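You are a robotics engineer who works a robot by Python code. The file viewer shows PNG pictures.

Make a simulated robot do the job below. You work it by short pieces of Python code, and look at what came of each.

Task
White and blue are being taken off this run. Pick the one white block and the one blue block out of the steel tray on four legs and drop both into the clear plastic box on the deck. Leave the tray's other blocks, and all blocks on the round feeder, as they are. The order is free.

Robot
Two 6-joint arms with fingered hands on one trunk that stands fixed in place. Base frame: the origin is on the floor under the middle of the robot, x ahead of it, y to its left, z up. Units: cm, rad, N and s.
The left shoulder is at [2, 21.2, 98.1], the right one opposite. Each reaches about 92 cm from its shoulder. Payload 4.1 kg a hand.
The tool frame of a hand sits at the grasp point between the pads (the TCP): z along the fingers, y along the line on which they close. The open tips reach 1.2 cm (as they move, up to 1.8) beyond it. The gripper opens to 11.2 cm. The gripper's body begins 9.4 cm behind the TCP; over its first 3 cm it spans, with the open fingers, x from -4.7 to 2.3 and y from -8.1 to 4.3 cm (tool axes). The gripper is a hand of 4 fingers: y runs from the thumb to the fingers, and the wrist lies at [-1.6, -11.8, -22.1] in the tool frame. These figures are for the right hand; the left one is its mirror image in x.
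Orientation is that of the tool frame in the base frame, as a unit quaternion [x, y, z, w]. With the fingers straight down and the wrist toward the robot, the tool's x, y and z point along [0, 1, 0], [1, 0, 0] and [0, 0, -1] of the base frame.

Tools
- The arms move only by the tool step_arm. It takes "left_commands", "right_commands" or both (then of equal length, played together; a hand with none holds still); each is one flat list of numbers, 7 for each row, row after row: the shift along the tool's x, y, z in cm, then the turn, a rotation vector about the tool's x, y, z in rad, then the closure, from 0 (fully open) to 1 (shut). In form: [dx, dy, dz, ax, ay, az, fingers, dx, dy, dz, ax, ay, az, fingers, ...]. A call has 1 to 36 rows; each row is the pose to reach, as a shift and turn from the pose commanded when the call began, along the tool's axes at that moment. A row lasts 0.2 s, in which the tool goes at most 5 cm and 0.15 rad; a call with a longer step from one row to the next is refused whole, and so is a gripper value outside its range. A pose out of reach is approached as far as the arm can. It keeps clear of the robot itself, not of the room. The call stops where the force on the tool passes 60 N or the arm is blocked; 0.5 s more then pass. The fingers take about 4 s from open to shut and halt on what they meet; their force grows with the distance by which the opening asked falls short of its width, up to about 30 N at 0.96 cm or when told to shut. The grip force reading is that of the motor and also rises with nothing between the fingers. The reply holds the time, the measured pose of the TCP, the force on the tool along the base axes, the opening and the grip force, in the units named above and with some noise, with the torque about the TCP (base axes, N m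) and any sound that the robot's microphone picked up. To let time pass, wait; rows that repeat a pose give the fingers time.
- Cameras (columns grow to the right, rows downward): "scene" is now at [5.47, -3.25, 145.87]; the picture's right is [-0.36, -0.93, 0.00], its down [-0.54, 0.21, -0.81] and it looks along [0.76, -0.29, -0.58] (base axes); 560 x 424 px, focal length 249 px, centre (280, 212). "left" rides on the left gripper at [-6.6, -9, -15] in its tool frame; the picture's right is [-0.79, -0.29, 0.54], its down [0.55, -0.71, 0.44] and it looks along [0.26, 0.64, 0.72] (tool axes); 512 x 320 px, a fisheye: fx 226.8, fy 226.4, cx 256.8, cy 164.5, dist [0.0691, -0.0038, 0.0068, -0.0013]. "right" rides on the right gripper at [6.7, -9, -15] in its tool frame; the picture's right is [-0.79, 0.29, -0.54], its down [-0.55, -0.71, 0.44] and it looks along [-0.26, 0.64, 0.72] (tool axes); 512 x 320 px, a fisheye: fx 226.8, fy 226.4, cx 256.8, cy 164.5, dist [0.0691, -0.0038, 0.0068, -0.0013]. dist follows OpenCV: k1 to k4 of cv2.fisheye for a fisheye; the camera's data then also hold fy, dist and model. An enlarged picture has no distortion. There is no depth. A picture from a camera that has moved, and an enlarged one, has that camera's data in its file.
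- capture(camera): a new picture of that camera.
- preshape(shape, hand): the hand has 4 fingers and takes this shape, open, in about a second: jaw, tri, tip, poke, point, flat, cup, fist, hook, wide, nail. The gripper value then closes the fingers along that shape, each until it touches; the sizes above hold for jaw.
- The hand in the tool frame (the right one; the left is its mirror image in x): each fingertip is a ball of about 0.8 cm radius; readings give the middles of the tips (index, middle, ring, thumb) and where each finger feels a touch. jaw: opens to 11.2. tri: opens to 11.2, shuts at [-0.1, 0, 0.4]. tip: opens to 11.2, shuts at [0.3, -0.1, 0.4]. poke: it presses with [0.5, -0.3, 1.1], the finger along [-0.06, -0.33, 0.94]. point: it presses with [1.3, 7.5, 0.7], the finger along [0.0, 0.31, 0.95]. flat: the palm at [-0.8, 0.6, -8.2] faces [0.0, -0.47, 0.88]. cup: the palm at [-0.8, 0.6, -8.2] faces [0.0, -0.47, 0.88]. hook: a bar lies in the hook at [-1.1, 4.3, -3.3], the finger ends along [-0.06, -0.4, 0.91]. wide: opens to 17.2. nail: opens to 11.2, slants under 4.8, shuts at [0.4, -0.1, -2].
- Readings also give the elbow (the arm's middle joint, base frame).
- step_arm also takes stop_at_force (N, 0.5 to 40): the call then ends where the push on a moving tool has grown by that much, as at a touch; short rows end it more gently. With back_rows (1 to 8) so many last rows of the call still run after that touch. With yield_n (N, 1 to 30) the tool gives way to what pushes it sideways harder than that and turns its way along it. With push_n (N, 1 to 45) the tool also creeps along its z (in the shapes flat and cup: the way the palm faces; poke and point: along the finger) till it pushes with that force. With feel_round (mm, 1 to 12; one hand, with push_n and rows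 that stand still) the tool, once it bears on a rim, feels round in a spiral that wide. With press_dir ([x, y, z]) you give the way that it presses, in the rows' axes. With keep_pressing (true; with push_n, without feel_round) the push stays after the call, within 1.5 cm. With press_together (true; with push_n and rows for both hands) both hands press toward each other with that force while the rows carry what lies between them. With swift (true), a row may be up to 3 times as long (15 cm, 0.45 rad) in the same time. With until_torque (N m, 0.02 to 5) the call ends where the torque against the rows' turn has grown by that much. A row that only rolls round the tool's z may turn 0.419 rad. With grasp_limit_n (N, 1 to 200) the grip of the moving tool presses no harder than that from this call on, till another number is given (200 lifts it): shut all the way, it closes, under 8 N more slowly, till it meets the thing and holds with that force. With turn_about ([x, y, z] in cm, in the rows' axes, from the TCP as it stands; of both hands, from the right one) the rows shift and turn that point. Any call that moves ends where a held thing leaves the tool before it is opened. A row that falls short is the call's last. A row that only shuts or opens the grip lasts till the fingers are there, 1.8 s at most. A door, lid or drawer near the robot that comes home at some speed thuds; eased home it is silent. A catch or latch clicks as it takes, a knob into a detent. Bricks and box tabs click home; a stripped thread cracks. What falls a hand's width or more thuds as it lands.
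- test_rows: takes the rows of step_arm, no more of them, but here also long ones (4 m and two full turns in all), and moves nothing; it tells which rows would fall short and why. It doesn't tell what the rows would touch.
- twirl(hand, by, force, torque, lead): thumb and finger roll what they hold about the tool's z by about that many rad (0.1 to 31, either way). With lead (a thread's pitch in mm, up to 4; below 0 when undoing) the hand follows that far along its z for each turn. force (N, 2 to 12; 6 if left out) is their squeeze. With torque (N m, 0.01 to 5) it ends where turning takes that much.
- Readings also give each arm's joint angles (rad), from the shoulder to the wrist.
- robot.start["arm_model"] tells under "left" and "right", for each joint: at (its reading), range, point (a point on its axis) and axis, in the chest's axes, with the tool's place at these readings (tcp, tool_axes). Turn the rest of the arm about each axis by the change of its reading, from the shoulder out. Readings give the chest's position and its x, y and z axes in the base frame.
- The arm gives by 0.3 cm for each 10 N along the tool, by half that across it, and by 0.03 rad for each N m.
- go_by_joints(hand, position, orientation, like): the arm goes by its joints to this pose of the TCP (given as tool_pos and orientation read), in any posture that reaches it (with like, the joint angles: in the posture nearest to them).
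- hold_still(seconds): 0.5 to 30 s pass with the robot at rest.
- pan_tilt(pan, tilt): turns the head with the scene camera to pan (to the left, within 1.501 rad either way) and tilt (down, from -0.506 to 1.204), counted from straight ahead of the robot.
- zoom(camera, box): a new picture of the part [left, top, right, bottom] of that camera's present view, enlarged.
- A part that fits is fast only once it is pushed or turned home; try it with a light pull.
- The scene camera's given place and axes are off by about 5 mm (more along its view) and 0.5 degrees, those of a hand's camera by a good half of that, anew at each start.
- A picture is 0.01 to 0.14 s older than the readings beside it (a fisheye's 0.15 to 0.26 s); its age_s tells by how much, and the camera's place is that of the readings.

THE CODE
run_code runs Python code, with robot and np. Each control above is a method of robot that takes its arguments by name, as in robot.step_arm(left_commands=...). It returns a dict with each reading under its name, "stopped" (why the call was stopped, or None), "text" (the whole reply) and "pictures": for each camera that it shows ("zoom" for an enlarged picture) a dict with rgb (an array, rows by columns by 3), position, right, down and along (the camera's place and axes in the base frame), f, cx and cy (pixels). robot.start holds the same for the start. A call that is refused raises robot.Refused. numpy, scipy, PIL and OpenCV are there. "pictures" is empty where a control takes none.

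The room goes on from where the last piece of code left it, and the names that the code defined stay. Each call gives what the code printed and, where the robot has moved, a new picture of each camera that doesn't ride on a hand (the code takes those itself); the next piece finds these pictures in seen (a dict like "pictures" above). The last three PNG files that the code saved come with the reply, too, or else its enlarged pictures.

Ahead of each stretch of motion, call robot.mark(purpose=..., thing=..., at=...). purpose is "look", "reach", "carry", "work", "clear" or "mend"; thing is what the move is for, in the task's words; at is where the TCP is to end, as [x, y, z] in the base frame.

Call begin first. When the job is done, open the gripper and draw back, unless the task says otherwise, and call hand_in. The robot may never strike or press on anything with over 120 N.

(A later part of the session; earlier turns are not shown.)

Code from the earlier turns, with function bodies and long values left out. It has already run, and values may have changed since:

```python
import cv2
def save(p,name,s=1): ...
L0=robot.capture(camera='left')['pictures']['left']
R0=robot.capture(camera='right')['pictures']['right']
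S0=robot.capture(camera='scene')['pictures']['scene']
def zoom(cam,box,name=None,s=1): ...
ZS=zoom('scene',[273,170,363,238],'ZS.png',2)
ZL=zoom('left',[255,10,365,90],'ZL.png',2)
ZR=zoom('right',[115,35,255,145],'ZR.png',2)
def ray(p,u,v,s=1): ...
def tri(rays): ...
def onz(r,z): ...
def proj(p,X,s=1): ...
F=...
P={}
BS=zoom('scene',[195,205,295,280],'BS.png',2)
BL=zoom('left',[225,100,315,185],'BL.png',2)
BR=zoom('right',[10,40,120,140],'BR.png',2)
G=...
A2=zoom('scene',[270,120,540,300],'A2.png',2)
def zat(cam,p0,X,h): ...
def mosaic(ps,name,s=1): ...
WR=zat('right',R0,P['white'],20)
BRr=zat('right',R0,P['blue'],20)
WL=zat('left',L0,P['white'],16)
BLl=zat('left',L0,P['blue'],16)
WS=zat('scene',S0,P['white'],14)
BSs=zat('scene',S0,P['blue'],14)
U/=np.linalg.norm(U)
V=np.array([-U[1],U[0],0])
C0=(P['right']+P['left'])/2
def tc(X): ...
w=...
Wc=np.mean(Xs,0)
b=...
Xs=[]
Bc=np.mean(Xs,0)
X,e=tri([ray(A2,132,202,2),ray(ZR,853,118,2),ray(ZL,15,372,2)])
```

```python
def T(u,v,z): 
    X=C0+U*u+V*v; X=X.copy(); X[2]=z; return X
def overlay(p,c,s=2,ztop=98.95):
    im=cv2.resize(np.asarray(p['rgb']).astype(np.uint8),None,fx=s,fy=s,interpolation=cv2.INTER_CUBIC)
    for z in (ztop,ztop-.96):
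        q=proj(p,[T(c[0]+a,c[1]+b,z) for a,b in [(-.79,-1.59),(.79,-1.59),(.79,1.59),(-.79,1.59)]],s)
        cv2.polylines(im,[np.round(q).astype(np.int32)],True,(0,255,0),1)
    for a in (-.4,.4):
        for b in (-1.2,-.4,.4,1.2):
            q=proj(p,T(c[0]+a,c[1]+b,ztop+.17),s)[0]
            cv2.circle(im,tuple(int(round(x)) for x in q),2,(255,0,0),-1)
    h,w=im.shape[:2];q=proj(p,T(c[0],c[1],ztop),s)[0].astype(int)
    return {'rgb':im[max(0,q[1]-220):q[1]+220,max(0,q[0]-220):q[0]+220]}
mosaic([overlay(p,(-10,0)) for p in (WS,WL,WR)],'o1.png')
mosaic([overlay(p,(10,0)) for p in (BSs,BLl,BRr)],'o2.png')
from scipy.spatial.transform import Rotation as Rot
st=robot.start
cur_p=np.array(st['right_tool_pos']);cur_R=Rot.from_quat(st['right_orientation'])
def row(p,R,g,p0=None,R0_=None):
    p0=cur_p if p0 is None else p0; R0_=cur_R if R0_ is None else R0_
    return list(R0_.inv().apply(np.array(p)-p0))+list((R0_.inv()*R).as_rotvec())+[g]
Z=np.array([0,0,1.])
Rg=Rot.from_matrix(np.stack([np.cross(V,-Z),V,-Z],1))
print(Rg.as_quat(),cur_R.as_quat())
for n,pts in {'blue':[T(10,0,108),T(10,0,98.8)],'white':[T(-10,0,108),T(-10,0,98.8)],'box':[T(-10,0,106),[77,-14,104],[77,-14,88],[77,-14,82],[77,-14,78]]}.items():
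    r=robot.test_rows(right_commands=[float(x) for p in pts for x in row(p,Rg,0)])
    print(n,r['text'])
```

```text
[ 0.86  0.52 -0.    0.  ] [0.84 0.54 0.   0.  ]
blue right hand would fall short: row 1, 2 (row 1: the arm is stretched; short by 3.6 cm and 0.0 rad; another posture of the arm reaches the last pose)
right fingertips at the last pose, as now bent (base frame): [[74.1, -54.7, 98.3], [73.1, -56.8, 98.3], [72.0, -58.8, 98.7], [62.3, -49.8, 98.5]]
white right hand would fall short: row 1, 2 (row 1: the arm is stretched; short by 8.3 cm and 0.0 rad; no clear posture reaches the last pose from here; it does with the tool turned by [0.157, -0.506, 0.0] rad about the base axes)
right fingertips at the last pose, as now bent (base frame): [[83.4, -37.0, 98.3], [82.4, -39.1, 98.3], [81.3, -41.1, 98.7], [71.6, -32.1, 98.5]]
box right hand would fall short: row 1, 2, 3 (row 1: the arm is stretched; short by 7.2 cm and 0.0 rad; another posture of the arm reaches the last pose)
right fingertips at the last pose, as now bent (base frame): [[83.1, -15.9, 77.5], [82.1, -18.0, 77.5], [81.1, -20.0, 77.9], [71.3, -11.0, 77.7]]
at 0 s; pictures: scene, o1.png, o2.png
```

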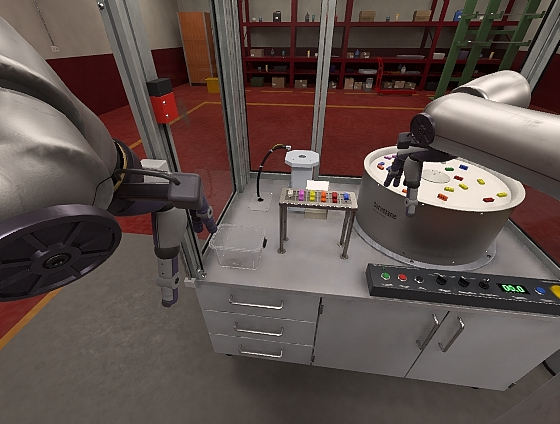

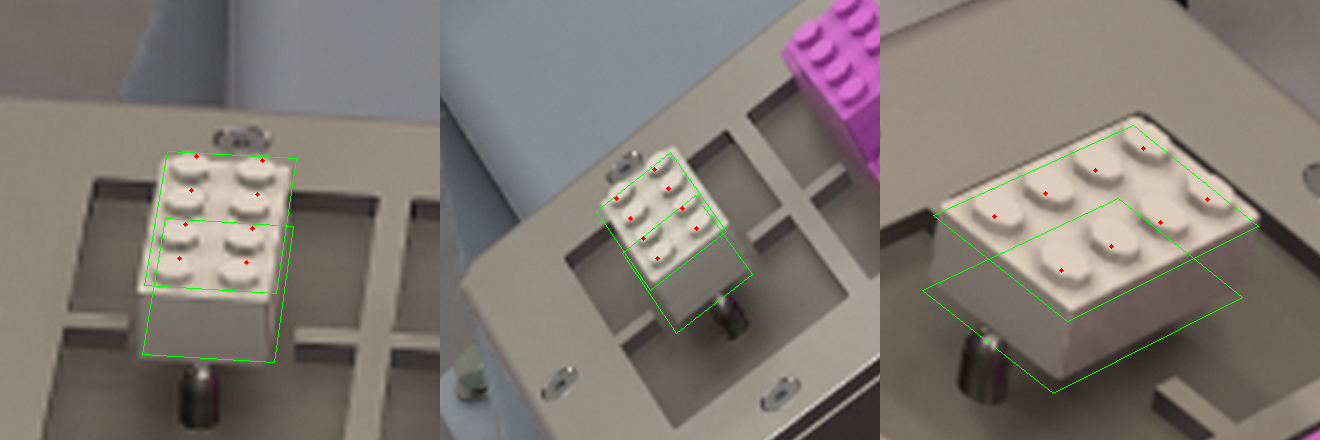

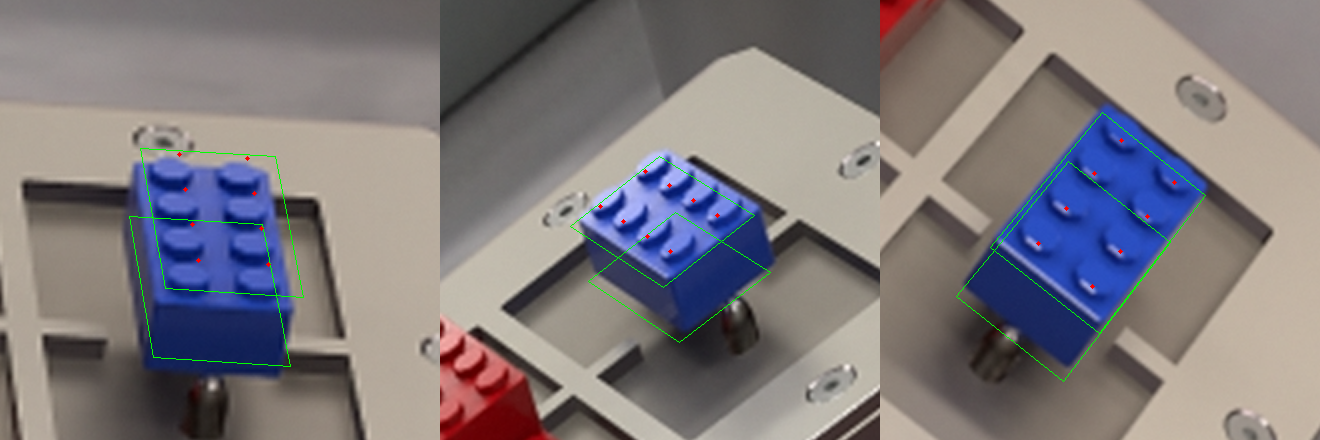

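```python
from scipy.optimize import least_squares
AM=st['arm_model']['right'];CH=np.array(st['chest position'])
def fk(q,full=False):
    R=np.eye(3);t=np.zeros(3);pts=[]
    for i in range(7):
        p=np.array(AM['point'][i]);a=np.array(AM['axis'][i])
        pts.append(R@p+t+CH)
        if np.linalg.norm(a)<.1: continue
        Ri=Rot.from_rotvec(a/np.linalg.norm(a)*(q[i]-AM['at'][i])).as_matrix()
        t=t+R@(p-Ri@p);R=R@Ri
    pos=R@np.array(AM['tcp'])+t+CH;Rt=R@np.array(AM['tool_axes']).T
    return (pos,Rot.from_matrix(Rt),pts) if full else (pos,Rot.from_matrix(Rt))
idx=[0,1,3,4,5,6];rng=np.array(AM['range'])[idx]
def ik(p,R,q0):
    def f(x):
        q=np.zeros(7);q[idx]=x;pp,RR=fk(q)
        return np.r_[pp-p,30*(RR*R.inv()).as_rotvec()]
    r=least_squares(f,np.clip(np.array(q0)[idx],rng[:,0]+1e-3,rng[:,1]-1e-3),bounds=(rng[:,0],rng[:,1]))
    q=np.zeros(7);q[idx]=r.x
    return q,np.linalg.norm(r.fun)
q0=np.array(st['right_joint angles']);print(fk(q0)[0])
def Rlong(roll,pitch=0):
    # roll>0: wrist toward +U ; pitch>0: fingers point away from robot
    return Rot.from_rotvec(V*roll)*Rot.from_rotvec(U*pitch)*Rg
def Rnar(pitch):
    y=-U;z=-Z*np.cos(pitch)+V*np.sin(pitch)
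    return Rot.from_matrix(np.stack([np.cross(y,z),y,z],1))
print(tc(T(0,0,0)+Rlong(.5).apply([0,0,-10])),tc(T(0,0,0)+Rlong(0,.5).apply([0,0,-10])))
for n,u in (('white',-10),('blue',10)):
  for z in (98.5,102):
    for roll,pitch in [(0,0),(0,.1),(0,.2),(0,.3),(.2,.1),(.4,.1),(.6,.1),(.4,0),(.6,0),(.8,0)]:
        q,e=ik(T(u,0,z),Rlong(roll,pitch),q0);print(n,z,'long',roll,pitch,q,round(e,2))
    for ph in (.4,.5,.6,.7,.8,.9,1.0):
        q,e=ik(T(u,0,z),Rnar(ph),q0);print(n,z,'nar',ph,q,round(e,2))
```

```text
[ 41.08 -46.79 115.52]
[ 4.79 -0.    8.78] [-0.   -4.79  8.78]
white 98.5 long 0 0 [-0.05  1.1   0.    0.37 -0.69  1.08  0.57] 1.52
white 98.5 long 0 0.1 [-0.05  1.01  0.    0.63 -0.82  0.92  0.73] 0.0
white 98.5 long 0 0.2 [-0.03  0.87  0.    1.02 -1.12  0.69  1.08] 0.0
white 98.5 long 0 0.3 [-0.    0.8   0.    1.24 -1.48  0.59  1.44] 0.0
white 98.5 long 0.2 0.1 [-0.    0.89  0.    0.84 -0.7   0.71  0.8 ] 0.0
white 98.5 long 0.4 0.1 [ 0.05  0.83  0.    0.94 -0.51  0.54  0.76] 0.0
white 98.5 long 0.6 0.1 [ 0.1   0.8   0.    0.97 -0.18  0.43  0.57] 0.0
white 98.5 long 0.4 0 [ 0.06  0.97  0.    0.54 -0.29  0.86  0.53] 0.0
white 98.5 long 0.6 0 [ 0.12  0.9   0.    0.68 -0.04  0.71  0.43] 0.0
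white 98.5 long 0.8 0 [0.19 0.88 0.   0.73 0.29 0.64 0.25] 0.0
white 98.5 nar 0.4 [ 0.09  1.07  0.    0.19  0.16  1.23 -1.43] 3.36
white 98.5 nar 0.5 [ 0.29  1.08  0.    0.3  -2.84 -1.13  1.43] 1.39
white 98.5 nar 0.6 [ 0.28  0.99  0.    0.52 -2.81 -0.95  1.33] 0.0
white 98.5 nar 0.7 [ 0.28  0.85  0.    0.89 -2.69 -0.66  1.12] 0.0
white 98.5 nar 0.8 [ 0.27  0.77  0.    1.14 -2.47 -0.44  0.83] 0.0
white 98.5 nar 0.9 [ 0.22  0.71  0.    1.37 -1.92 -0.26  0.24] 0.0
white 98.5 nar 1.0 [ 0.14  0.69  0.    1.47 -1.16 -0.2  -0.54] 0.0
white 102 long 0 0 [-0.07  1.06  0.    0.37 -0.69  1.11  0.56] 2.46
white 102 long 0 0.1 [-0.08  1.07  0.    0.38 -0.75  1.05  0.6 ] 0.6
white 102 long 0 0.2 [-0.06  0.88  0.    0.87 -1.    0.79  0.92] 0.0
white 102 long 0 0.3 [-0.04  0.79  0.    1.14 -1.32  0.64  1.26] 0.0
white 102 long 0.2 0.1 [-0.03  0.94  0.    0.6  -0.61  0.87  0.67] 0.0
white 102 long 0.4 0.1 [ 0.03  0.84  0.    0.79 -0.45  0.68  0.69] 0.0
white 102 long 0.6 0.1 [ 0.08  0.8   0.    0.87 -0.18  0.54  0.58] 0.0
white 102 long 0.4 0 [ 0.04  1.04  0.    0.29 -0.27  1.04  0.49] 0.5
white 102 long 0.6 0 [ 0.1   0.93  0.    0.5  -0.05  0.86  0.45] 0.0
white 102 long 0.8 0 [0.17 0.87 0.   0.63 0.23 0.73 0.32] 0.0
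white 102 nar 0.4 [ 0.07  1.03  0.    0.19  0.15  1.25 -1.4 ] 4.22
white 102 nar 0.5 [ 0.07  1.03  0.    0.19  0.14  1.2  -1.45] 2.55
white 102 nar 0.6 [ 0.27  1.03  0.    0.29 -2.85 -1.1   1.41] 0.6
white 102 nar 0.7 [ 0.26  0.86  0.    0.73 -2.77 -0.79  1.24] 0.0
white 102 nar 0.8 [ 0.26  0.77  0.    1.01 -2.62 -0.55  1.01] 0.0
white 102 nar 0.9 [ 0.24  0.7   0.    1.25 -2.28 -0.34  0.61] 0.0
white 102 nar 1.0 [ 0.16  0.66  0.    1.44 -1.51 -0.2  -0.19] 0.0
blue 98.5 long 0 0 [ 0.23  0.82  0.    0.72 -0.54  0.91  0.33] 0.0
blue 98.5 long 0 0.1 [ 0.24  0.69  0.    1.06 -0.72  0.64  0.54] 0.0
blue 98.5 long 0 0.2 [ 0.27  0.61  0.    1.31 -1.05  0.43  0.87] 0.0
blue 98.5 long 0 0.3 [ 0.34  0.56  0.    1.49 -1.65  0.29  1.45] 0.0
blue 98.5 long 0.2 0.1 [ 0.29  0.69  0.    0.98 -0.38  0.61  0.34] 0.0
blue 98.5 long 0.4 0.1 [ 0.36  0.7   0.    0.9  -0.03  0.64  0.14] 0.0
blue 98.5 long 0.6 0.1 [ 0.44  0.72  0.    0.82  0.3   0.69 -0.02] 0.0
blue 98.5 long 0.4 0 [0.36 0.82 0.   0.59 0.   0.92 0.12] 0.0
blue 98.5 long 0.6 0 [0.44 0.84 0.   0.53 0.27 0.96 0.03] 0.0
blue 98.5 long 0.8 0 [ 0.52  0.87  0.    0.49  0.52  1.01 -0.03] 0.0
blue 98.5 nar 0.4 [ 0.39  0.97  0.    0.16  0.31  1.43 -1.67] 3.22
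blue 98.5 nar 0.5 [ 0.59  0.97  0.    0.33 -2.69 -1.31  1.17] 1.05
blue 98.5 nar 0.6 [ 0.6   0.84  0.    0.66 -2.61 -1.09  1.  ] 0.0
blue 98.5 nar 0.7 [ 0.6   0.72  0.    0.98 -2.48 -0.86  0.77] 0.0
blue 98.5 nar 0.8 [ 0.6   0.64  0.    1.2  -2.28 -0.71  0.5 ] 0.0
blue 98.5 nar 0.9 [ 0.58  0.6   0.    1.38 -2.02 -0.6   0.18] 0.0
blue 98.5 nar 1.0 [ 0.56  0.56  0.    1.51 -1.72 -0.55 -0.18] 0.0
blue 102 long 0 0 [ 0.2   0.93  0.    0.33 -0.48  1.15  0.2 ] 0.12
blue 102 long 0 0.1 [ 0.21  0.7   0.    0.91 -0.64  0.76  0.44] 0.0
blue 102 long 0 0.2 [ 0.23  0.6   0.    1.19 -0.88  0.53  0.69] 0.0
blue 102 long 0 0.3 [ 0.28  0.54  0.    1.41 -1.34  0.35  1.15] 0.0
blue 102 long 0.2 0.1 [ 0.27  0.69  0.    0.85 -0.35  0.74  0.3 ] 0.0
blue 102 long 0.4 0.1 [ 0.34  0.7   0.    0.78 -0.05  0.75  0.17] 0.0
blue 102 long 0.6 0.1 [0.42 0.71 0.   0.73 0.25 0.78 0.05] 0.0
blue 102 long 0.4 0 [ 0.34  0.93  0.    0.23 -0.01  1.17  0.14] 0.08
blue 102 long 0.6 0 [0.42 0.92 0.   0.24 0.22 1.16 0.11] 0.0
blue 102 long 0.8 0 [0.5  0.9  0.   0.29 0.46 1.13 0.07] 0.0
blue 102 nar 0.4 [ 0.37  0.93  0.    0.16  0.3   1.44 -1.64] 4.09
blue 102 nar 0.5 [ 0.58  0.93  0.    0.32 -2.69 -1.33  1.2 ] 1.94
blue 102 nar 0.6 [ 0.58  0.93  0.    0.33 -2.67 -1.29  1.13] 0.24
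blue 102 nar 0.7 [ 0.59  0.72  0.    0.84 -2.54 -0.97  0.88] 0.0
blue 102 nar 0.8 [ 0.59  0.63  0.    1.09 -2.38 -0.78  0.64] 0.0
blue 102 nar 0.9 [ 0.58  0.57  0.    1.29 -2.16 -0.65  0.34] 0.0
blue 102 nar 1.0 [ 0.56  0.53  0.    1.45 -1.87 -0.57 -0.01] 0.0
at 0 s; pictures: none, as the robot has not moved
```

```python
robot.mark(purpose='reach',thing='blue block',at=[float(x) for x in T(10,0,99.0)])
r=robot.preshape(shape='tip',hand='right');print(r['text'])
H1=zoom('scene',[365,110,465,230],'H1.png',2)
u,v=proj(L0,cur_p+np.array([0,0,5]))[0];print(u,v)
R1=robot.capture(camera='right')['pictures']['right'];save(R1,'R1.png',2)
```

```text
time_s: 0.9
left_tool_pos: [32.07, -0.96, 121.48]
left_orientation: [0.842, 0.539, 0.0, 0.0]
left_force: [0.1, -0.2, 0.3]
left_ft_torque: [0.01, 0.02, -0.02]
left_grip_width: 11.16
left_finger_force: 0.0
left_shape: jaw
left_fingertips: [[-1.17, 6.3, 0.39], [1.11, 6.35, 0.27], [3.35, 6.4, -0.04], [-0.02, -6.43, 0.19]]
left_joint angles: [-1.131, 0.093, 0.0, 1.707, -0.586, 1.176, 0.778]
left_elbow: [5.03, 27.88, 134.76]
right_tool_pos: [41.12, -46.82, 115.64]
right_orientation: [0.842, 0.54, 0.0, 0.0]
right_force: [0.9, 0.1, 0.1]
right_ft_torque: [0.02, 0.03, 0.0]
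right_grip_width: 11.18
right_finger_force: 0.0
right_shape: tip
right_fingertips: [[1.19, 6.3, 0.39], [-1.05, -1.38, -3.29], [-2.72, -1.81, -3.72], [0.07, -6.43, 0.17]]
right_joint angles: [0.077, -0.094, 0.0, 1.658, -0.611, 0.953, 0.443]
right_elbow: [2.05, -33.91, 133.07]
chest position: [-0.0, 0.03, 98.07]
chest axes: [[1.0, 0.0, 0.0], [0.0, 1.0, 0.0], [0.0, 0.0, 1.0]]
head pan, tilt: [-0.367, 0.62]
388.2244840495909 -43.79309665195058
at 1 s; pictures: scene, H1.png, R1.png
```

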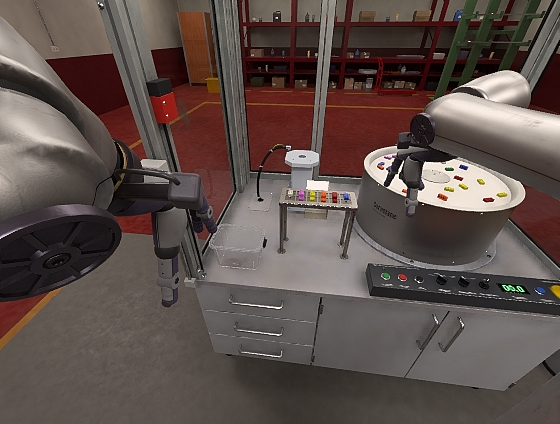

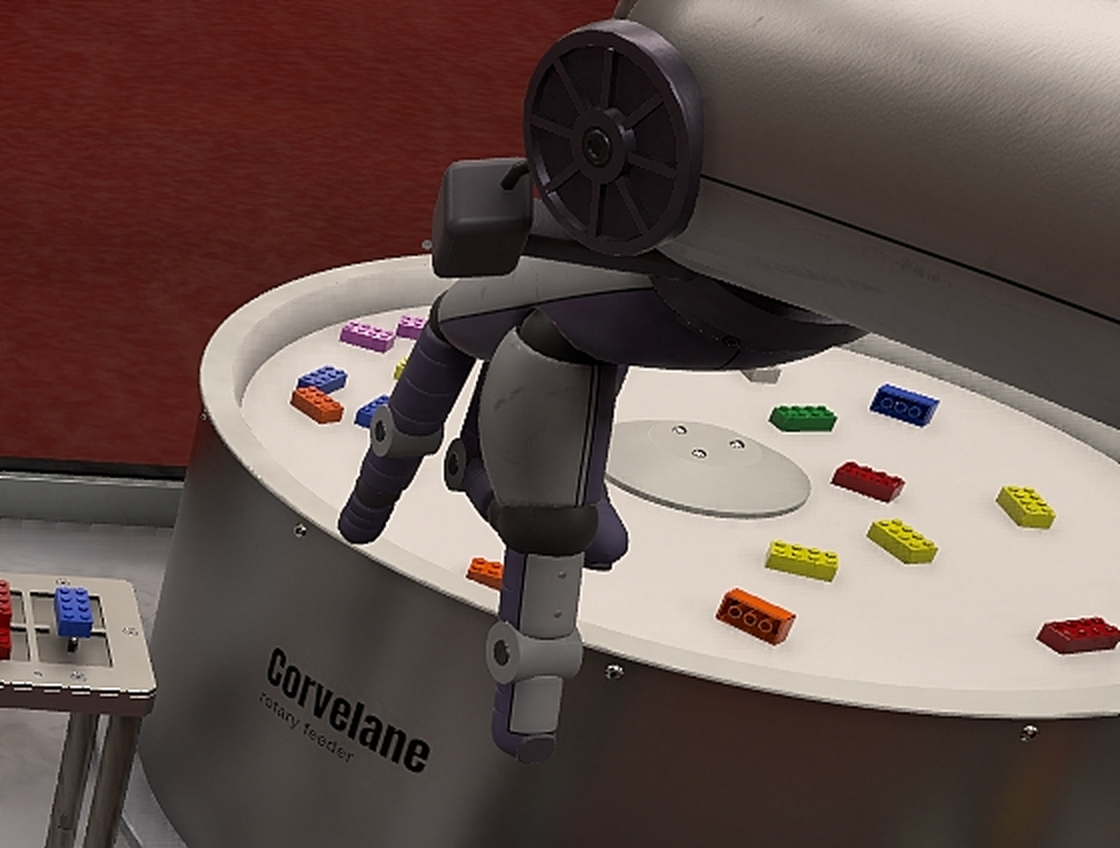

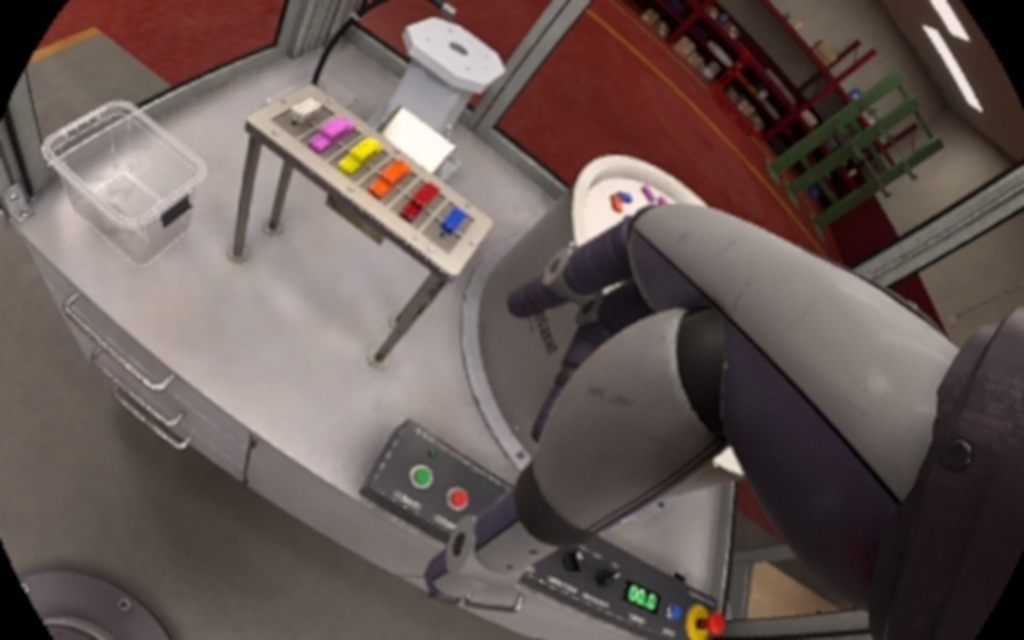

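```python
def Rgr(roll,pitch,yaw=-0.15):
    return Rot.from_rotvec(V*roll)*Rot.from_rotvec(U*pitch)*Rot.from_rotvec(Z*yaw)*Rg
OFF=np.array([0.42,-0.05,0.35])
def tcp_for(X,R,off=None): return np.array(X,float)-R.apply(OFF if off is None else off)
def test(poses):
    r=robot.test_rows(right_commands=[float(x) for p,R in poses for x in row(p,R,0)])
    return r['text'].split('\n')[0]
for n,u,c in (('blue',10,[(0,0),(0,.05),(0,.1),(0,.15),(0,.25)]),('white',-10,[(0.1,.1),(.2,.1),(.3,.05),(.3,.1),(.4,.05),(.4,.1),(.2,.15),(.3,.15),(.3,.25),(.3,.35)])):
  for roll,pitch in c:
    for z in (98.6,101,104):
        R=Rgr(roll,pitch);p=tcp_for(T(u,0,z),R)
        q,e=ik(p,R,q0)
        print(n,roll,pitch,z,q,round(e,2),test([(p,R)])[:120])
```

```text
blue 0 0 98.6 [ 0.21  0.81  0.    0.75 -0.66  0.93  0.55] 0.0 every row is in reach
blue 0 0 101 [ 0.19  0.87  0.    0.55 -0.62  1.06  0.46] 0.0 every row is in reach
blue 0 0 104 [ 0.17  0.91  0.    0.35 -0.59  1.18  0.39] 0.7 right hand would fall short: row 1 (row 1: the arm is stretched; short by 1.0 cm and 0.0 rad; no clear posture reaches t
blue 0 0.05 98.6 [ 0.22  0.74  0.    0.94 -0.75  0.8   0.67] 0.0 every row is in reach
blue 0 0.05 101 [ 0.2   0.76  0.    0.82 -0.7   0.89  0.59] 0.0 every row is in reach
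blue 0 0.05 104 [ 0.18  0.82  0.    0.58 -0.64  1.04  0.48] 0.0 every row is in reach
blue 0 0.1 98.6 [ 0.22  0.69  0.    1.08 -0.87  0.68  0.8 ] 0.0 every row is in reach
blue 0 0.1 101 [ 0.2   0.69  0.    0.99 -0.8   0.76  0.71] 0.0 every row is in reach
blue 0 0.1 104 [ 0.18  0.72  0.    0.83 -0.73  0.87  0.61] 0.0 every row is in reach
blue 0 0.15 98.6 [ 0.24  0.65  0.    1.21 -1.01  0.59  0.95] 0.0 every row is in reach
blue 0 0.15 101 [ 0.21  0.64  0.    1.13 -0.92  0.66  0.85] 0.0 every row is in reach
blue 0 0.15 104 [ 0.19  0.65  0.    1.   -0.83  0.75  0.73] 0.0 every row is in reach
blue 0 0.25 98.6 [ 0.28  0.58  0.    1.42 -1.41  0.44  1.35] 0.0 every row is in reach
blue 0 0.25 101 [ 0.25  0.57  0.    1.36 -1.27  0.49  1.2 ] 0.0 every row is in reach
blue 0 0.25 104 [ 0.22  0.56  0.    1.26 -1.11  0.56  1.04] 0.0 every row is in reach
white 0.1 0.1 98.6 [-0.04  0.97  0.    0.7  -0.84  0.91  0.94] 0.0 every row is in reach
white 0.1 0.1 101 [-0.06  1.07  0.    0.38 -0.75  1.07  0.78] 0.09 every row is in reach
white 0.1 0.1 104 [-0.08  1.03  0.    0.38 -0.75  1.09  0.77] 0.96 right hand would fall short: row 1 (row 1: the arm is stretched; short by 1.8 cm and 0.017 rad; no clear posture reaches
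white 0.2 0.1 98.6 [-0.02  0.91  0.    0.8  -0.79  0.81  0.98] 0.0 every row is in reach
white 0.2 0.1 101 [-0.04  0.95  0.    0.63 -0.72  0.91  0.88] 0.0 every row is in reach
white 0.2 0.1 104 [-0.06  1.02  0.    0.37 -0.66  1.07  0.76] 0.47 right hand would fall short: row 1 (row 1: the arm is stretched; short by 0.8 cm and 0.0 rad; no clear posture reaches t
white 0.3 0.05 98.6 [ 0.01  0.94  0.    0.67 -0.59  0.85  0.84] 0.0 every row is in reach
white 0.3 0.05 101 [-0.01  1.05  0.    0.34 -0.51  1.05  0.72] 0.03 every row is in reach
white 0.3 0.05 104 [-0.03  1.01  0.    0.34 -0.52  1.07  0.72] 0.89 right hand would fall short: row 1 (row 1: the arm is stretched; short by 1.7 cm and 0.017 rad; no clear posture reaches
white 0.3 0.1 98.6 [ 0.01  0.87  0.    0.88 -0.72  0.71  1.  ] 0.0 every row is in reach
white 0.3 0.1 101 [-0.01  0.89  0.    0.75 -0.66  0.81  0.92] 0.0 every row is in reach
white 0.3 0.1 104 [-0.03  0.99  0.    0.42 -0.57  1.01  0.77] 0.0 every row is in reach
white 0.4 0.05 98.6 [ 0.04  0.9   0.    0.76 -0.5   0.76  0.84] 0.0 every row is in reach
white 0.4 0.05 101 [ 0.02  0.93  0.    0.6  -0.46  0.87  0.79] 0.0 every row is in reach
white 0.4 0.05 104 [-0.    1.01  0.    0.32 -0.42  1.06  0.71] 0.39 right hand would fall short: row 1 (row 1: the arm is stretched; short by 0.5 cm and 0.0 rad; no clear posture reaches t
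white 0.4 0.1 98.6 [ 0.04  0.84  0.    0.94 -0.63  0.62  0.99] 0.0 every row is in reach
white 0.4 0.1 101 [ 0.02  0.85  0.    0.83 -0.58  0.71  0.92] 0.0 every row is in reach
white 0.4 0.1 104 [-0.    0.88  0.    0.63 -0.51  0.86  0.84] 0.0 every row is in reach
white 0.2 0.15 98.6 [-0.01  0.85  0.    0.98 -0.93  0.7   1.15] 0.0 every row is in reach
white 0.2 0.15 101 [-0.03  0.87  0.    0.86 -0.86  0.77  1.05] 0.0 every row is in reach
white 0.2 0.15 104 [-0.06  0.91  0.    0.66 -0.77  0.9   0.92] 0.0 every row is in reach
white 0.3 0.15 98.6 [ 0.01  0.82  0.    1.04 -0.88  0.6   1.18] 0.0 every row is in reach
white 0.3 0.15 101 [-0.01  0.82  0.    0.94 -0.8   0.68  1.08] 0.0 every row is in reach
white 0.3 0.15 104 [-0.03  0.85  0.    0.77 -0.71  0.8   0.97] 0.0 every row is in reach
white 0.3 0.25 98.6 [ 0.04  0.75  0.    1.27 -1.32  0.47  1.62] 0.0 every row is in reach
white 0.3 0.25 101 [ 0.02  0.74  0.    1.2  -1.18  0.52  1.48] 0.0 every row is in reach
white 0.3 0.25 104 [-0.02  0.74  0.    1.09 -1.04  0.59  1.32] 0.0 every row is in reach
white 0.3 0.35 98.6 [ 0.08  0.72  0.    1.41 -1.77  0.45  2.07] 0.0 every row is in reach
white 0.3 0.35 101 [ 0.05  0.7   0.    1.37 -1.63  0.46  1.93] 0.0 every row is in reach
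white 0.3 0.35 104 [ 0.02  0.69  0.    1.3  -1.46  0.5   1.75] 0.0 every row is in reach
at 1 s; pictures: scene
```

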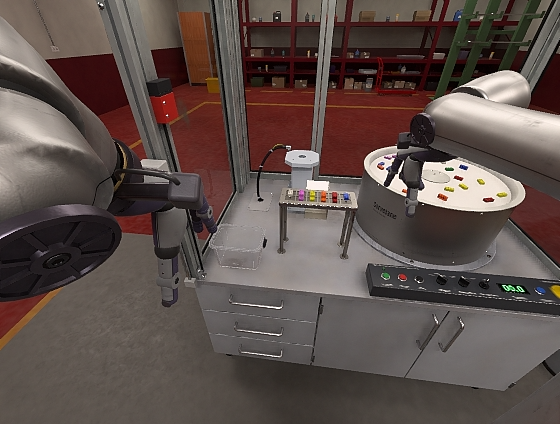

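```python
from scipy.interpolate import BSpline
def bez(ctrl,ts):
    ctrl=np.array(ctrl,float);n=len(ctrl);k=min(3,n-1) if n<=4 else 2
    kn=np.r_[[0]*k,np.linspace(0,1,n-k+1),[1]*k]
    return BSpline(kn,ctrl,k)(ts)
def plan(ways,g0,g1,n,gspan=(0,1)):
    # ways: control poses (pos,Rot) after the present one; smooth curve with eased speed
    ctrl=[np.zeros(6)]+[np.array(row(p,R,0)[:6]) for p,R in ways]
    ts=np.linspace(0,1,400);c=bez(ctrl,ts)
    s=np.r_[0,np.cumsum(np.linalg.norm(np.diff(c,axis=0)*[1,1,1,25,25,25],axis=1))]
    t=np.arange(1,n+1)/n;e=0.5-0.5*np.cos(np.pi*t);e=0.75*e+0.25*t
    rows=bez(ctrl,np.interp(e*s[-1],s,ts))
    g=g0+(g1-g0)*np.clip((t-gspan[0])/(gspan[1]-gspan[0]),0,1)
    return np.c_[rows,g]
def check(rows,q=None):
    q=np.array(last['right_joint angles']) if q is None else q
    d=np.diff(np.vstack([np.zeros(7),rows]),axis=0)
    print('max step',np.linalg.norm(d[:,:3],axis=1).max().round(2),np.linalg.norm(d[:,3:6],axis=1).max().round(3))
    for rw in rows:
        p=cur_p+cur_R.apply(rw[:3]);R=cur_R*Rot.from_rotvec(rw[3:6]);q,e=ik(p,R,q)
        print(tc(p+R.apply(OFF)),q,round(e,2),round(rw[6],2))
    t=robot.test_rows(right_commands=[float(x) for x in np.ravel(rows)])['text'].split('\n')[0];print(t)
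    return t.startswith('every')
def show(r):
    print('stopped',r['stopped'])
    print('\n'.join(l for l in r['text'].split('\n') if not l.startswith(('left','chest','head'))))
    R=Rot.from_quat(r['right_orientation']);p=np.array(r['right_tool_pos'])
    print('tips tc',[tc(p+R.apply(t)) for t in np.array(r['right_fingertips'])[[0,3]]])
def run(rows,**kw):
    global cur_p,cur_R,last,cur_g
    rows=np.array(rows,float)
    r=robot.step_arm(right_commands=[float(x) for x in rows.ravel()],**kw);last=r
    if r['stopped'] is None:
        cur_p=cur_p+cur_R.apply(rows[-1,:3]);cur_R=cur_R*Rot.from_rotvec(rows[-1,3:6])
    else:
        cur_p=np.array(r['right_tool_pos']);cur_R=Rot.from_quat(r['right_orientation'])
    cur_g=rows[-1,6]
    show(r);print('cmd',cur_p,cur_R.as_quat());return r
last=r
# feeder rim check
X,e=tri([ray(H1,317,402,2),ray(R1,616,204,2)]);print('feeder block',X,tc(X),e)
print([tc(onz(ray(A2,*uv,2),X[2]+2)) for uv in [(390,225),(430,285),(520,345),(650,400)]])
Rb=Rgr(0,.04)
pre=tcp_for(T(10,-0.2,101.6),Rb)
rows=plan([(tcp_for(T(10,-3,108),Rb),Rgr(0,.06)),(pre,Rb)],0,0.53,13,(0,.9))
ok=check(rows)
rim=min(tc(onz(ray(A2,*uv,2),X[2]+2))[0] for uv in [(390,225),(400,255),(430,285),(520,345)])
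if ok and rim>17:
    robot.mark(purpose='reach',thing='blue block',at=[float(x) for x in tcp_for(T(10,0,98.6),Rb)])
    r=run(rows)
    R2=robot.capture(camera='right')['pictures']['right'];save(R2,'R2.png',2)
    B2=zat('right',R2,T(10,0,100),55);save(B2,'B2.png',2)
```

```text
feeder block [ 83.84 -80.71  98.34] [27.33 27.05 98.34] [0.15, 0.15]
[array([ 19.85,  26.53, 100.34]), array([ 21.5 ,  13.06, 100.34]), array([ 27.11,   2.57, 100.34]), array([ 35.15,  -5.04, 100.34])]
max step 3.39 0.026
[ 16.56 -25.75 115.02] [ 0.08 -0.07  0.    1.64 -0.62  0.95  0.45] 0.0 0.05
[ 16.14 -24.29 114.56] [ 0.09 -0.03  0.    1.62 -0.63  0.93  0.47] 0.0 0.09
[ 15.57 -22.29 113.9 ] [ 0.1   0.02  0.    1.58 -0.64  0.91  0.5 ] 0.0 0.14
[ 14.87 -19.83 113.06] [ 0.11  0.08  0.    1.54 -0.66  0.89  0.53] 0.0 0.18
[ 14.09 -17.03 112.05] [ 0.12  0.16  0.    1.47 -0.69  0.87  0.56] 0.0 0.23
[ 13.26 -14.03 110.88] [ 0.13  0.25  0.    1.39 -0.7   0.86  0.59] 0.0 0.27
[ 12.44 -11.   109.58] [ 0.14  0.34  0.    1.3  -0.72  0.86  0.61] 0.0 0.32
[ 11.67  -8.08 108.16] [ 0.15  0.44  0.    1.19 -0.72  0.87  0.62] 0.0 0.36
[ 11.01  -5.46 106.67] [ 0.16  0.53  0.    1.07 -0.72  0.89  0.61] 0.0 0.41
[ 10.5   -3.27 105.15] [ 0.17  0.62  0.    0.95 -0.71  0.91  0.6 ] 0.0 0.45
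[ 10.18  -1.64 103.69] [ 0.18  0.7   0.    0.85 -0.7   0.92  0.58] 0.0 0.5
[ 10.03  -0.65 102.43] [ 0.19  0.75  0.    0.79 -0.69  0.93  0.57] 0.0 0.53
[ 10.   -0.2 101.6] [ 0.19  0.77  0.    0.77 -0.68  0.93  0.56] 0.0 0.53
every row is in reach
stopped None
time_s: 4.0
right_tool_pos: [67.66, -53.3, 101.71]
right_orientation: [0.893, 0.45, 0.012, 0.016]
right_force: [0.2, 0.6, 0.5]
right_ft_torque: [0.0, -0.01, -0.04]
right_grip_width: 5.25
right_finger_force: 0.1
right_shape: tip
right_fingertips: [[0.82, 3.13, 0.36], [-1.05, -1.6, -3.59], [-2.74, -2.18, -4.68], [0.02, -3.46, 0.34]]
right_joint angles: [0.195, 0.773, 0.0, 0.763, -0.681, 0.929, 0.56]
right_elbow: [30.05, -34.87, 118.79]
right joints allow a turn about the tool's z of: [0.349, -0.349]
tips tc [array([ 10.27,   3.2 , 101.48]), array([ 10.06,  -3.44, 101.23])]
cmd [ 67.58 -53.05 101.95] [0.89 0.45 0.01 0.02]
at 4 s; pictures: scene, R2.png, B2.png
```

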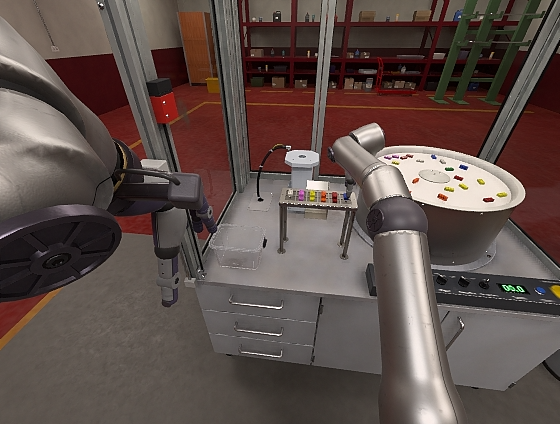

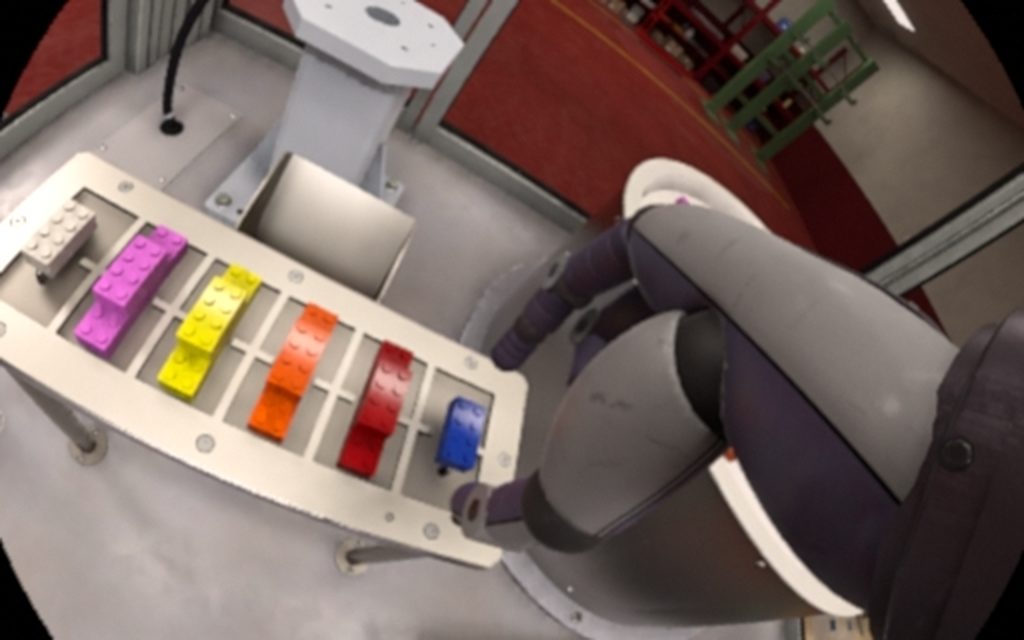

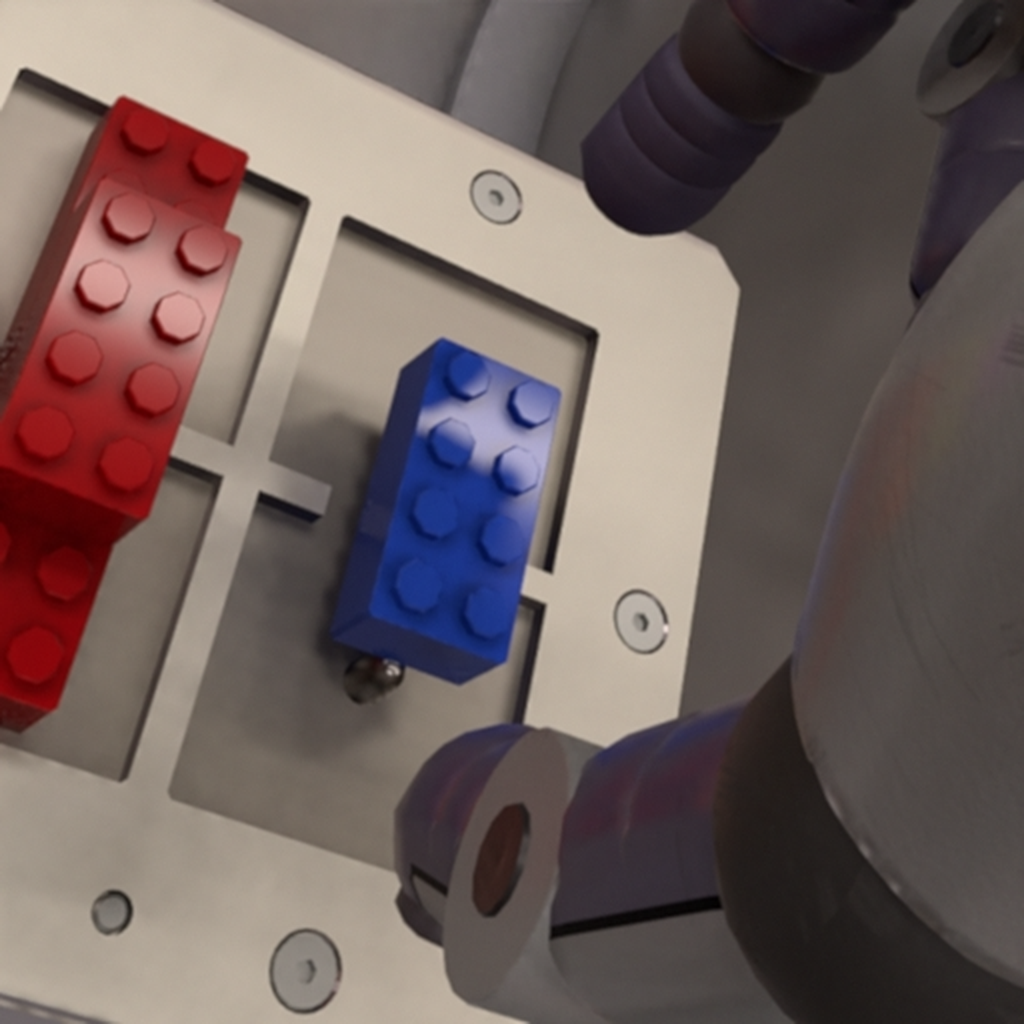

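```python
for k in ['left','bl','bm','br','right','fr','fm','fl']: print(k,tc(P[k]))
obs={'br':(496,196),'right':(641,621),'fr':(306,970)}
for k,uv in obs.items():
    rr=ray(B2,*uv,2);print(k,tc(onz(rr,97.58)),tc(tri([rr,ray(ZR,*F[k][2],2)])[0]),tri([rr,ray(ZR,*F[k][2],2)])[1])
bs=[(467,374),(452,441),(436,511),(419,584),(532,403),(517,468),(503,538),(487,610)]
rs=[(129,215),(103,284),(75,356),(46,432),(203,248),(178,316),(153,387),(126,463)]
grid=[(a,b) for a in (-.4,.4) for b in (1.2,.4,-.4,-1.2)]
def fitbrick(p,uvs,x0,s=2):
    def f(x):
        c,s_=np.cos(x[3]),np.sin(x[3])
        return (proj(p,[T(x[0]+c*a-s_*b,x[1]+s_*a+c*b,x[2]) for a,b in grid],s)-np.array(uvs)).ravel()
    r=least_squares(f,x0);return r.x,np.abs(r.fun).max()
print('blue',fitbrick(B2,bs,[10,0,99.1,0]));print('red',fitbrick(B2,rs,[6,0,99.1,0]))
for i,j in ((3,0),(0,1),(7,2),(4,3)):
    X,e=tri([ray(B2,*bs[i],2),ray(BRr,*b[j][2])]);print(tc(X),e)
L2=robot.capture(camera='left')['pictures']['left']
a=zat('left',L2,T(10,0,100),16);s_=zat('scene',S0,T(10,0,100),16)
def mark_pts(p,pts,s=2):
    im=cv2.resize(np.asarray(p['rgb']).astype(np.uint8),None,fx=s,fy=s,interpolation=cv2.INTER_CUBIC)
    for X in pts:
        q=proj(p,X,s)[0];d=(X-p['position']);d/=np.linalg.norm(d);e1=np.cross(d,Z);e1/=np.linalg.norm(e1);e2=np.cross(d,e1)
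        c=proj(p,[X+.8*(np.cos(t)*e1+np.sin(t)*e2) for t in np.linspace(0,6.28,30)],s)
        cv2.polylines(im,[np.round(c).astype(np.int32)],True,(0,255,0),1)
    return {'rgb':im}
def tipsw(r):
    R=Rot.from_quat(r['right_orientation']);p=np.array(r['right_tool_pos']);return [p+R.apply(t) for t in np.array(r['right_fingertips'])]
mosaic([mark_pts(a,tipsw(last),1.5),mark_pts(s_,tipsw(last),1.5)],'t1.png');save(mark_pts(B2,tipsw(last)),'t2.png')
```

```text
left [-13.     0.    97.64]
bl [-9.97  4.44 97.67]
bm [ 0.    4.41 97.66]
br [10.    4.44 97.62]
right [13.    0.   97.58]
fr [10.01 -4.43 97.51]
fm [-0.02 -4.44 97.55]
fl [-10.04  -4.48  97.58]
br [ 9.9   4.63 97.58] [ 9.93  4.67 97.59] [0.04, 0.04]
right [12.88  0.17 97.58] [12.94  0.21 97.54] [0.04, 0.04]
fr [ 9.91 -4.35 97.58] [ 9.95 -4.33 97.56] [0.03, 0.03]
blue (array([ 9.98,  0.24, 98.88,  0.01]), np.float64(0.8919032389701442))
red (array([ 5.93,  0.15, 99.21,  0.  ]), np.float64(0.6291092389757296))
[ 9.46 -1.07 98.95] [0.11, 0.11]
[ 9.48  1.33 99.07] [0.01, 0.01]
[10.24 -1.08 99.  ] [0.09, 0.09]
[10.27  1.29 99.13] [0.0, 0.0]
at 4 s; pictures: t1.png, t2.png
```

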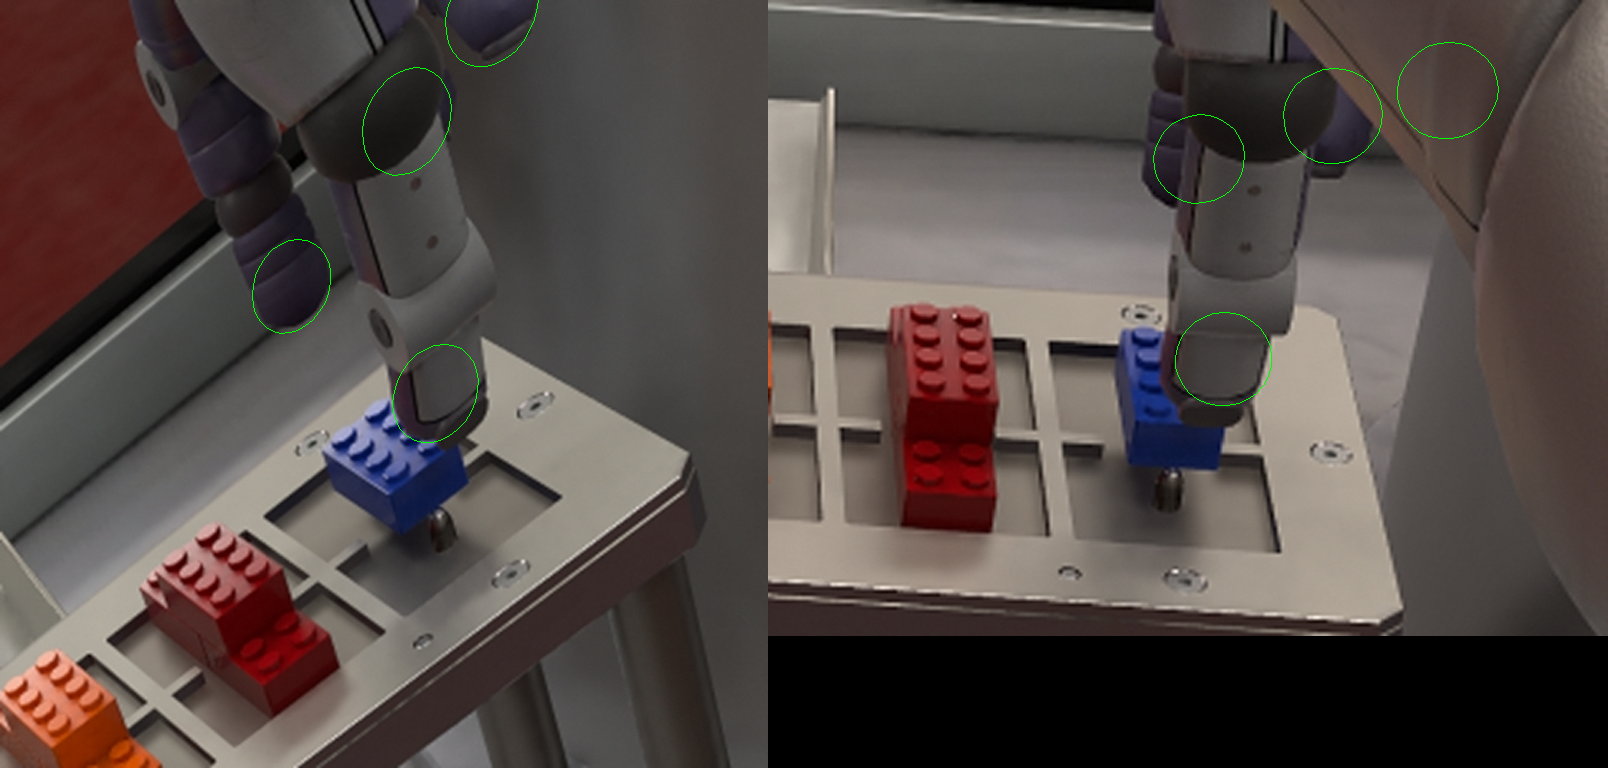

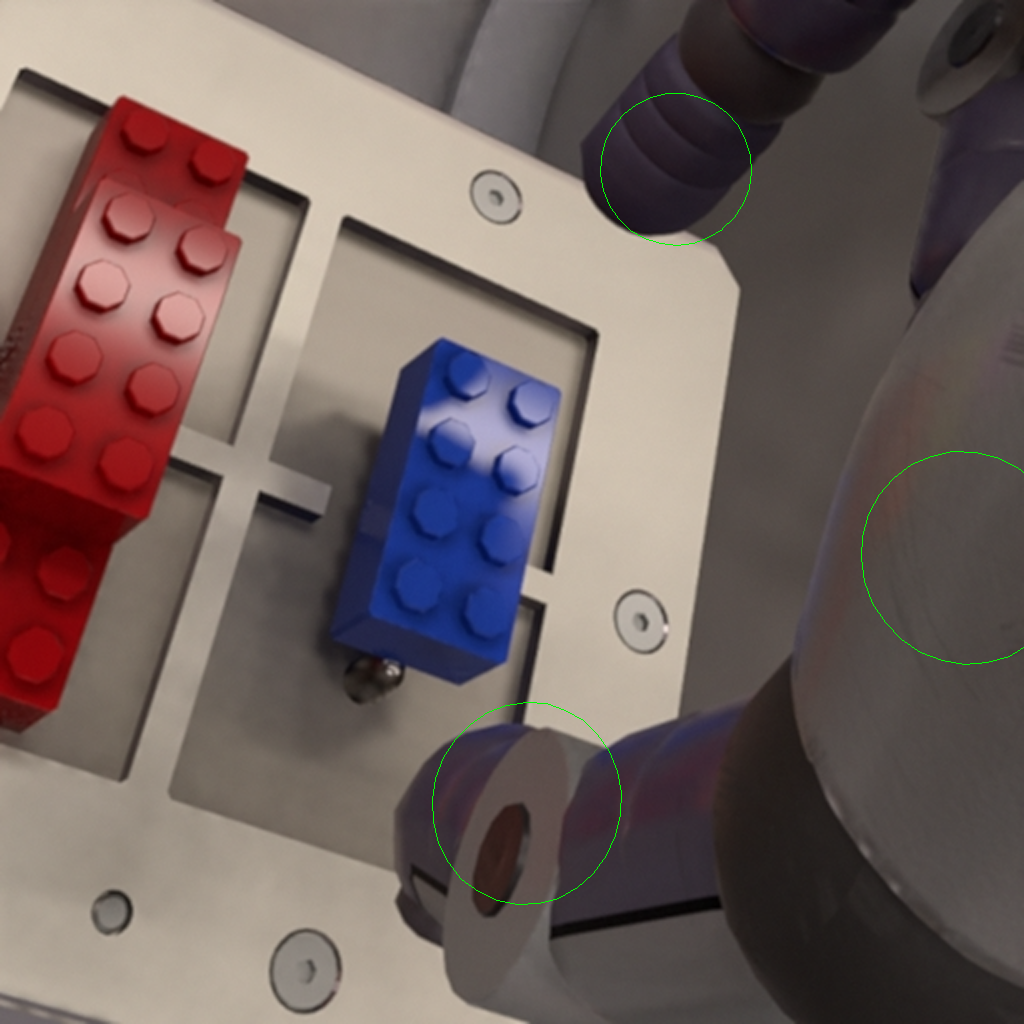

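```python
def sync():
    global cur_p,cur_R
    cur_p=np.array(last['right_tool_pos']);cur_R=Rot.from_quat(last['right_orientation'])
sync()
OFF=np.array([0.37,-0.13,0.35])
Rb=Rgr(0,0.005)
tgt=tcp_for(T(9.97,0.12,98.52),Rb)
rows=plan([(tgt,Rb)],0.53,0.6,6,(0,.7))
if check(rows):
    r=run(rows,stop_at_force=3)
    R3=robot.capture(camera='right')['pictures']['right']
    B3=zat('right',R3,T(10,0,98.6),55);save(mark_pts(B3,tipsw(last)),'B3.png')
    a=zat('left',L2,T(10,0,99),14);s_=zat('scene',S0,T(10,0,99),14)
    mosaic([mark_pts(a,[],1.5),mark_pts(s_,[],1.5)],'t1.png')
```

```text
max step 0.66 0.008
[ 10.2   -0.07 101.1 ] [ 0.2   0.78  0.    0.75 -0.68  0.93  0.56] 0.0 0.55
[ 10.15  -0.04 100.59] [ 0.2   0.79  0.    0.75 -0.68  0.93  0.56] 0.0 0.56
[10.09  0.01 99.94] [ 0.2   0.8   0.    0.75 -0.67  0.93  0.56] 0.0 0.58
[10.04  0.06 99.29] [ 0.21  0.81  0.    0.75 -0.67  0.93  0.55] 0.0 0.6
[ 9.99  0.1  98.78] [ 0.21  0.81  0.    0.74 -0.67  0.93  0.55] 0.0 0.6
[ 9.97  0.12 98.52] [ 0.21  0.82  0.    0.74 -0.67  0.93  0.55] 0.0 0.6
every row is in reach
stopped None
time_s: 5.7
right_tool_pos: [67.95, -53.08, 98.81]
right_orientation: [0.892, 0.452, 0.001, 0.005]
right_force: [0.7, 0.3, -0.1]
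right_ft_torque: [-0.04, -0.01, 0.04]
right_grip_width: 4.53
right_finger_force: 0.1
right_shape: tip
right_fingertips: [[0.93, 2.89, 0.41], [-1.14, -1.61, -3.44], [-2.69, -2.08, -4.5], [-0.02, -3.01, 0.33]]
right_joint angles: [0.208, 0.808, 0.0, 0.771, -0.681, 0.913, 0.569]
right_elbow: [30.77, -35.0, 118.0]
right joints allow a turn about the tool's z of: [0.349, -0.349]
tips tc [array([ 9.78,  3.12, 98.43]), array([ 9.85, -2.86, 98.45])]
cmd [ 67.98 -53.18  98.87] [0.89 0.45 0.   0.  ]
at 6 s; pictures: scene, B3.png, t1.png
```

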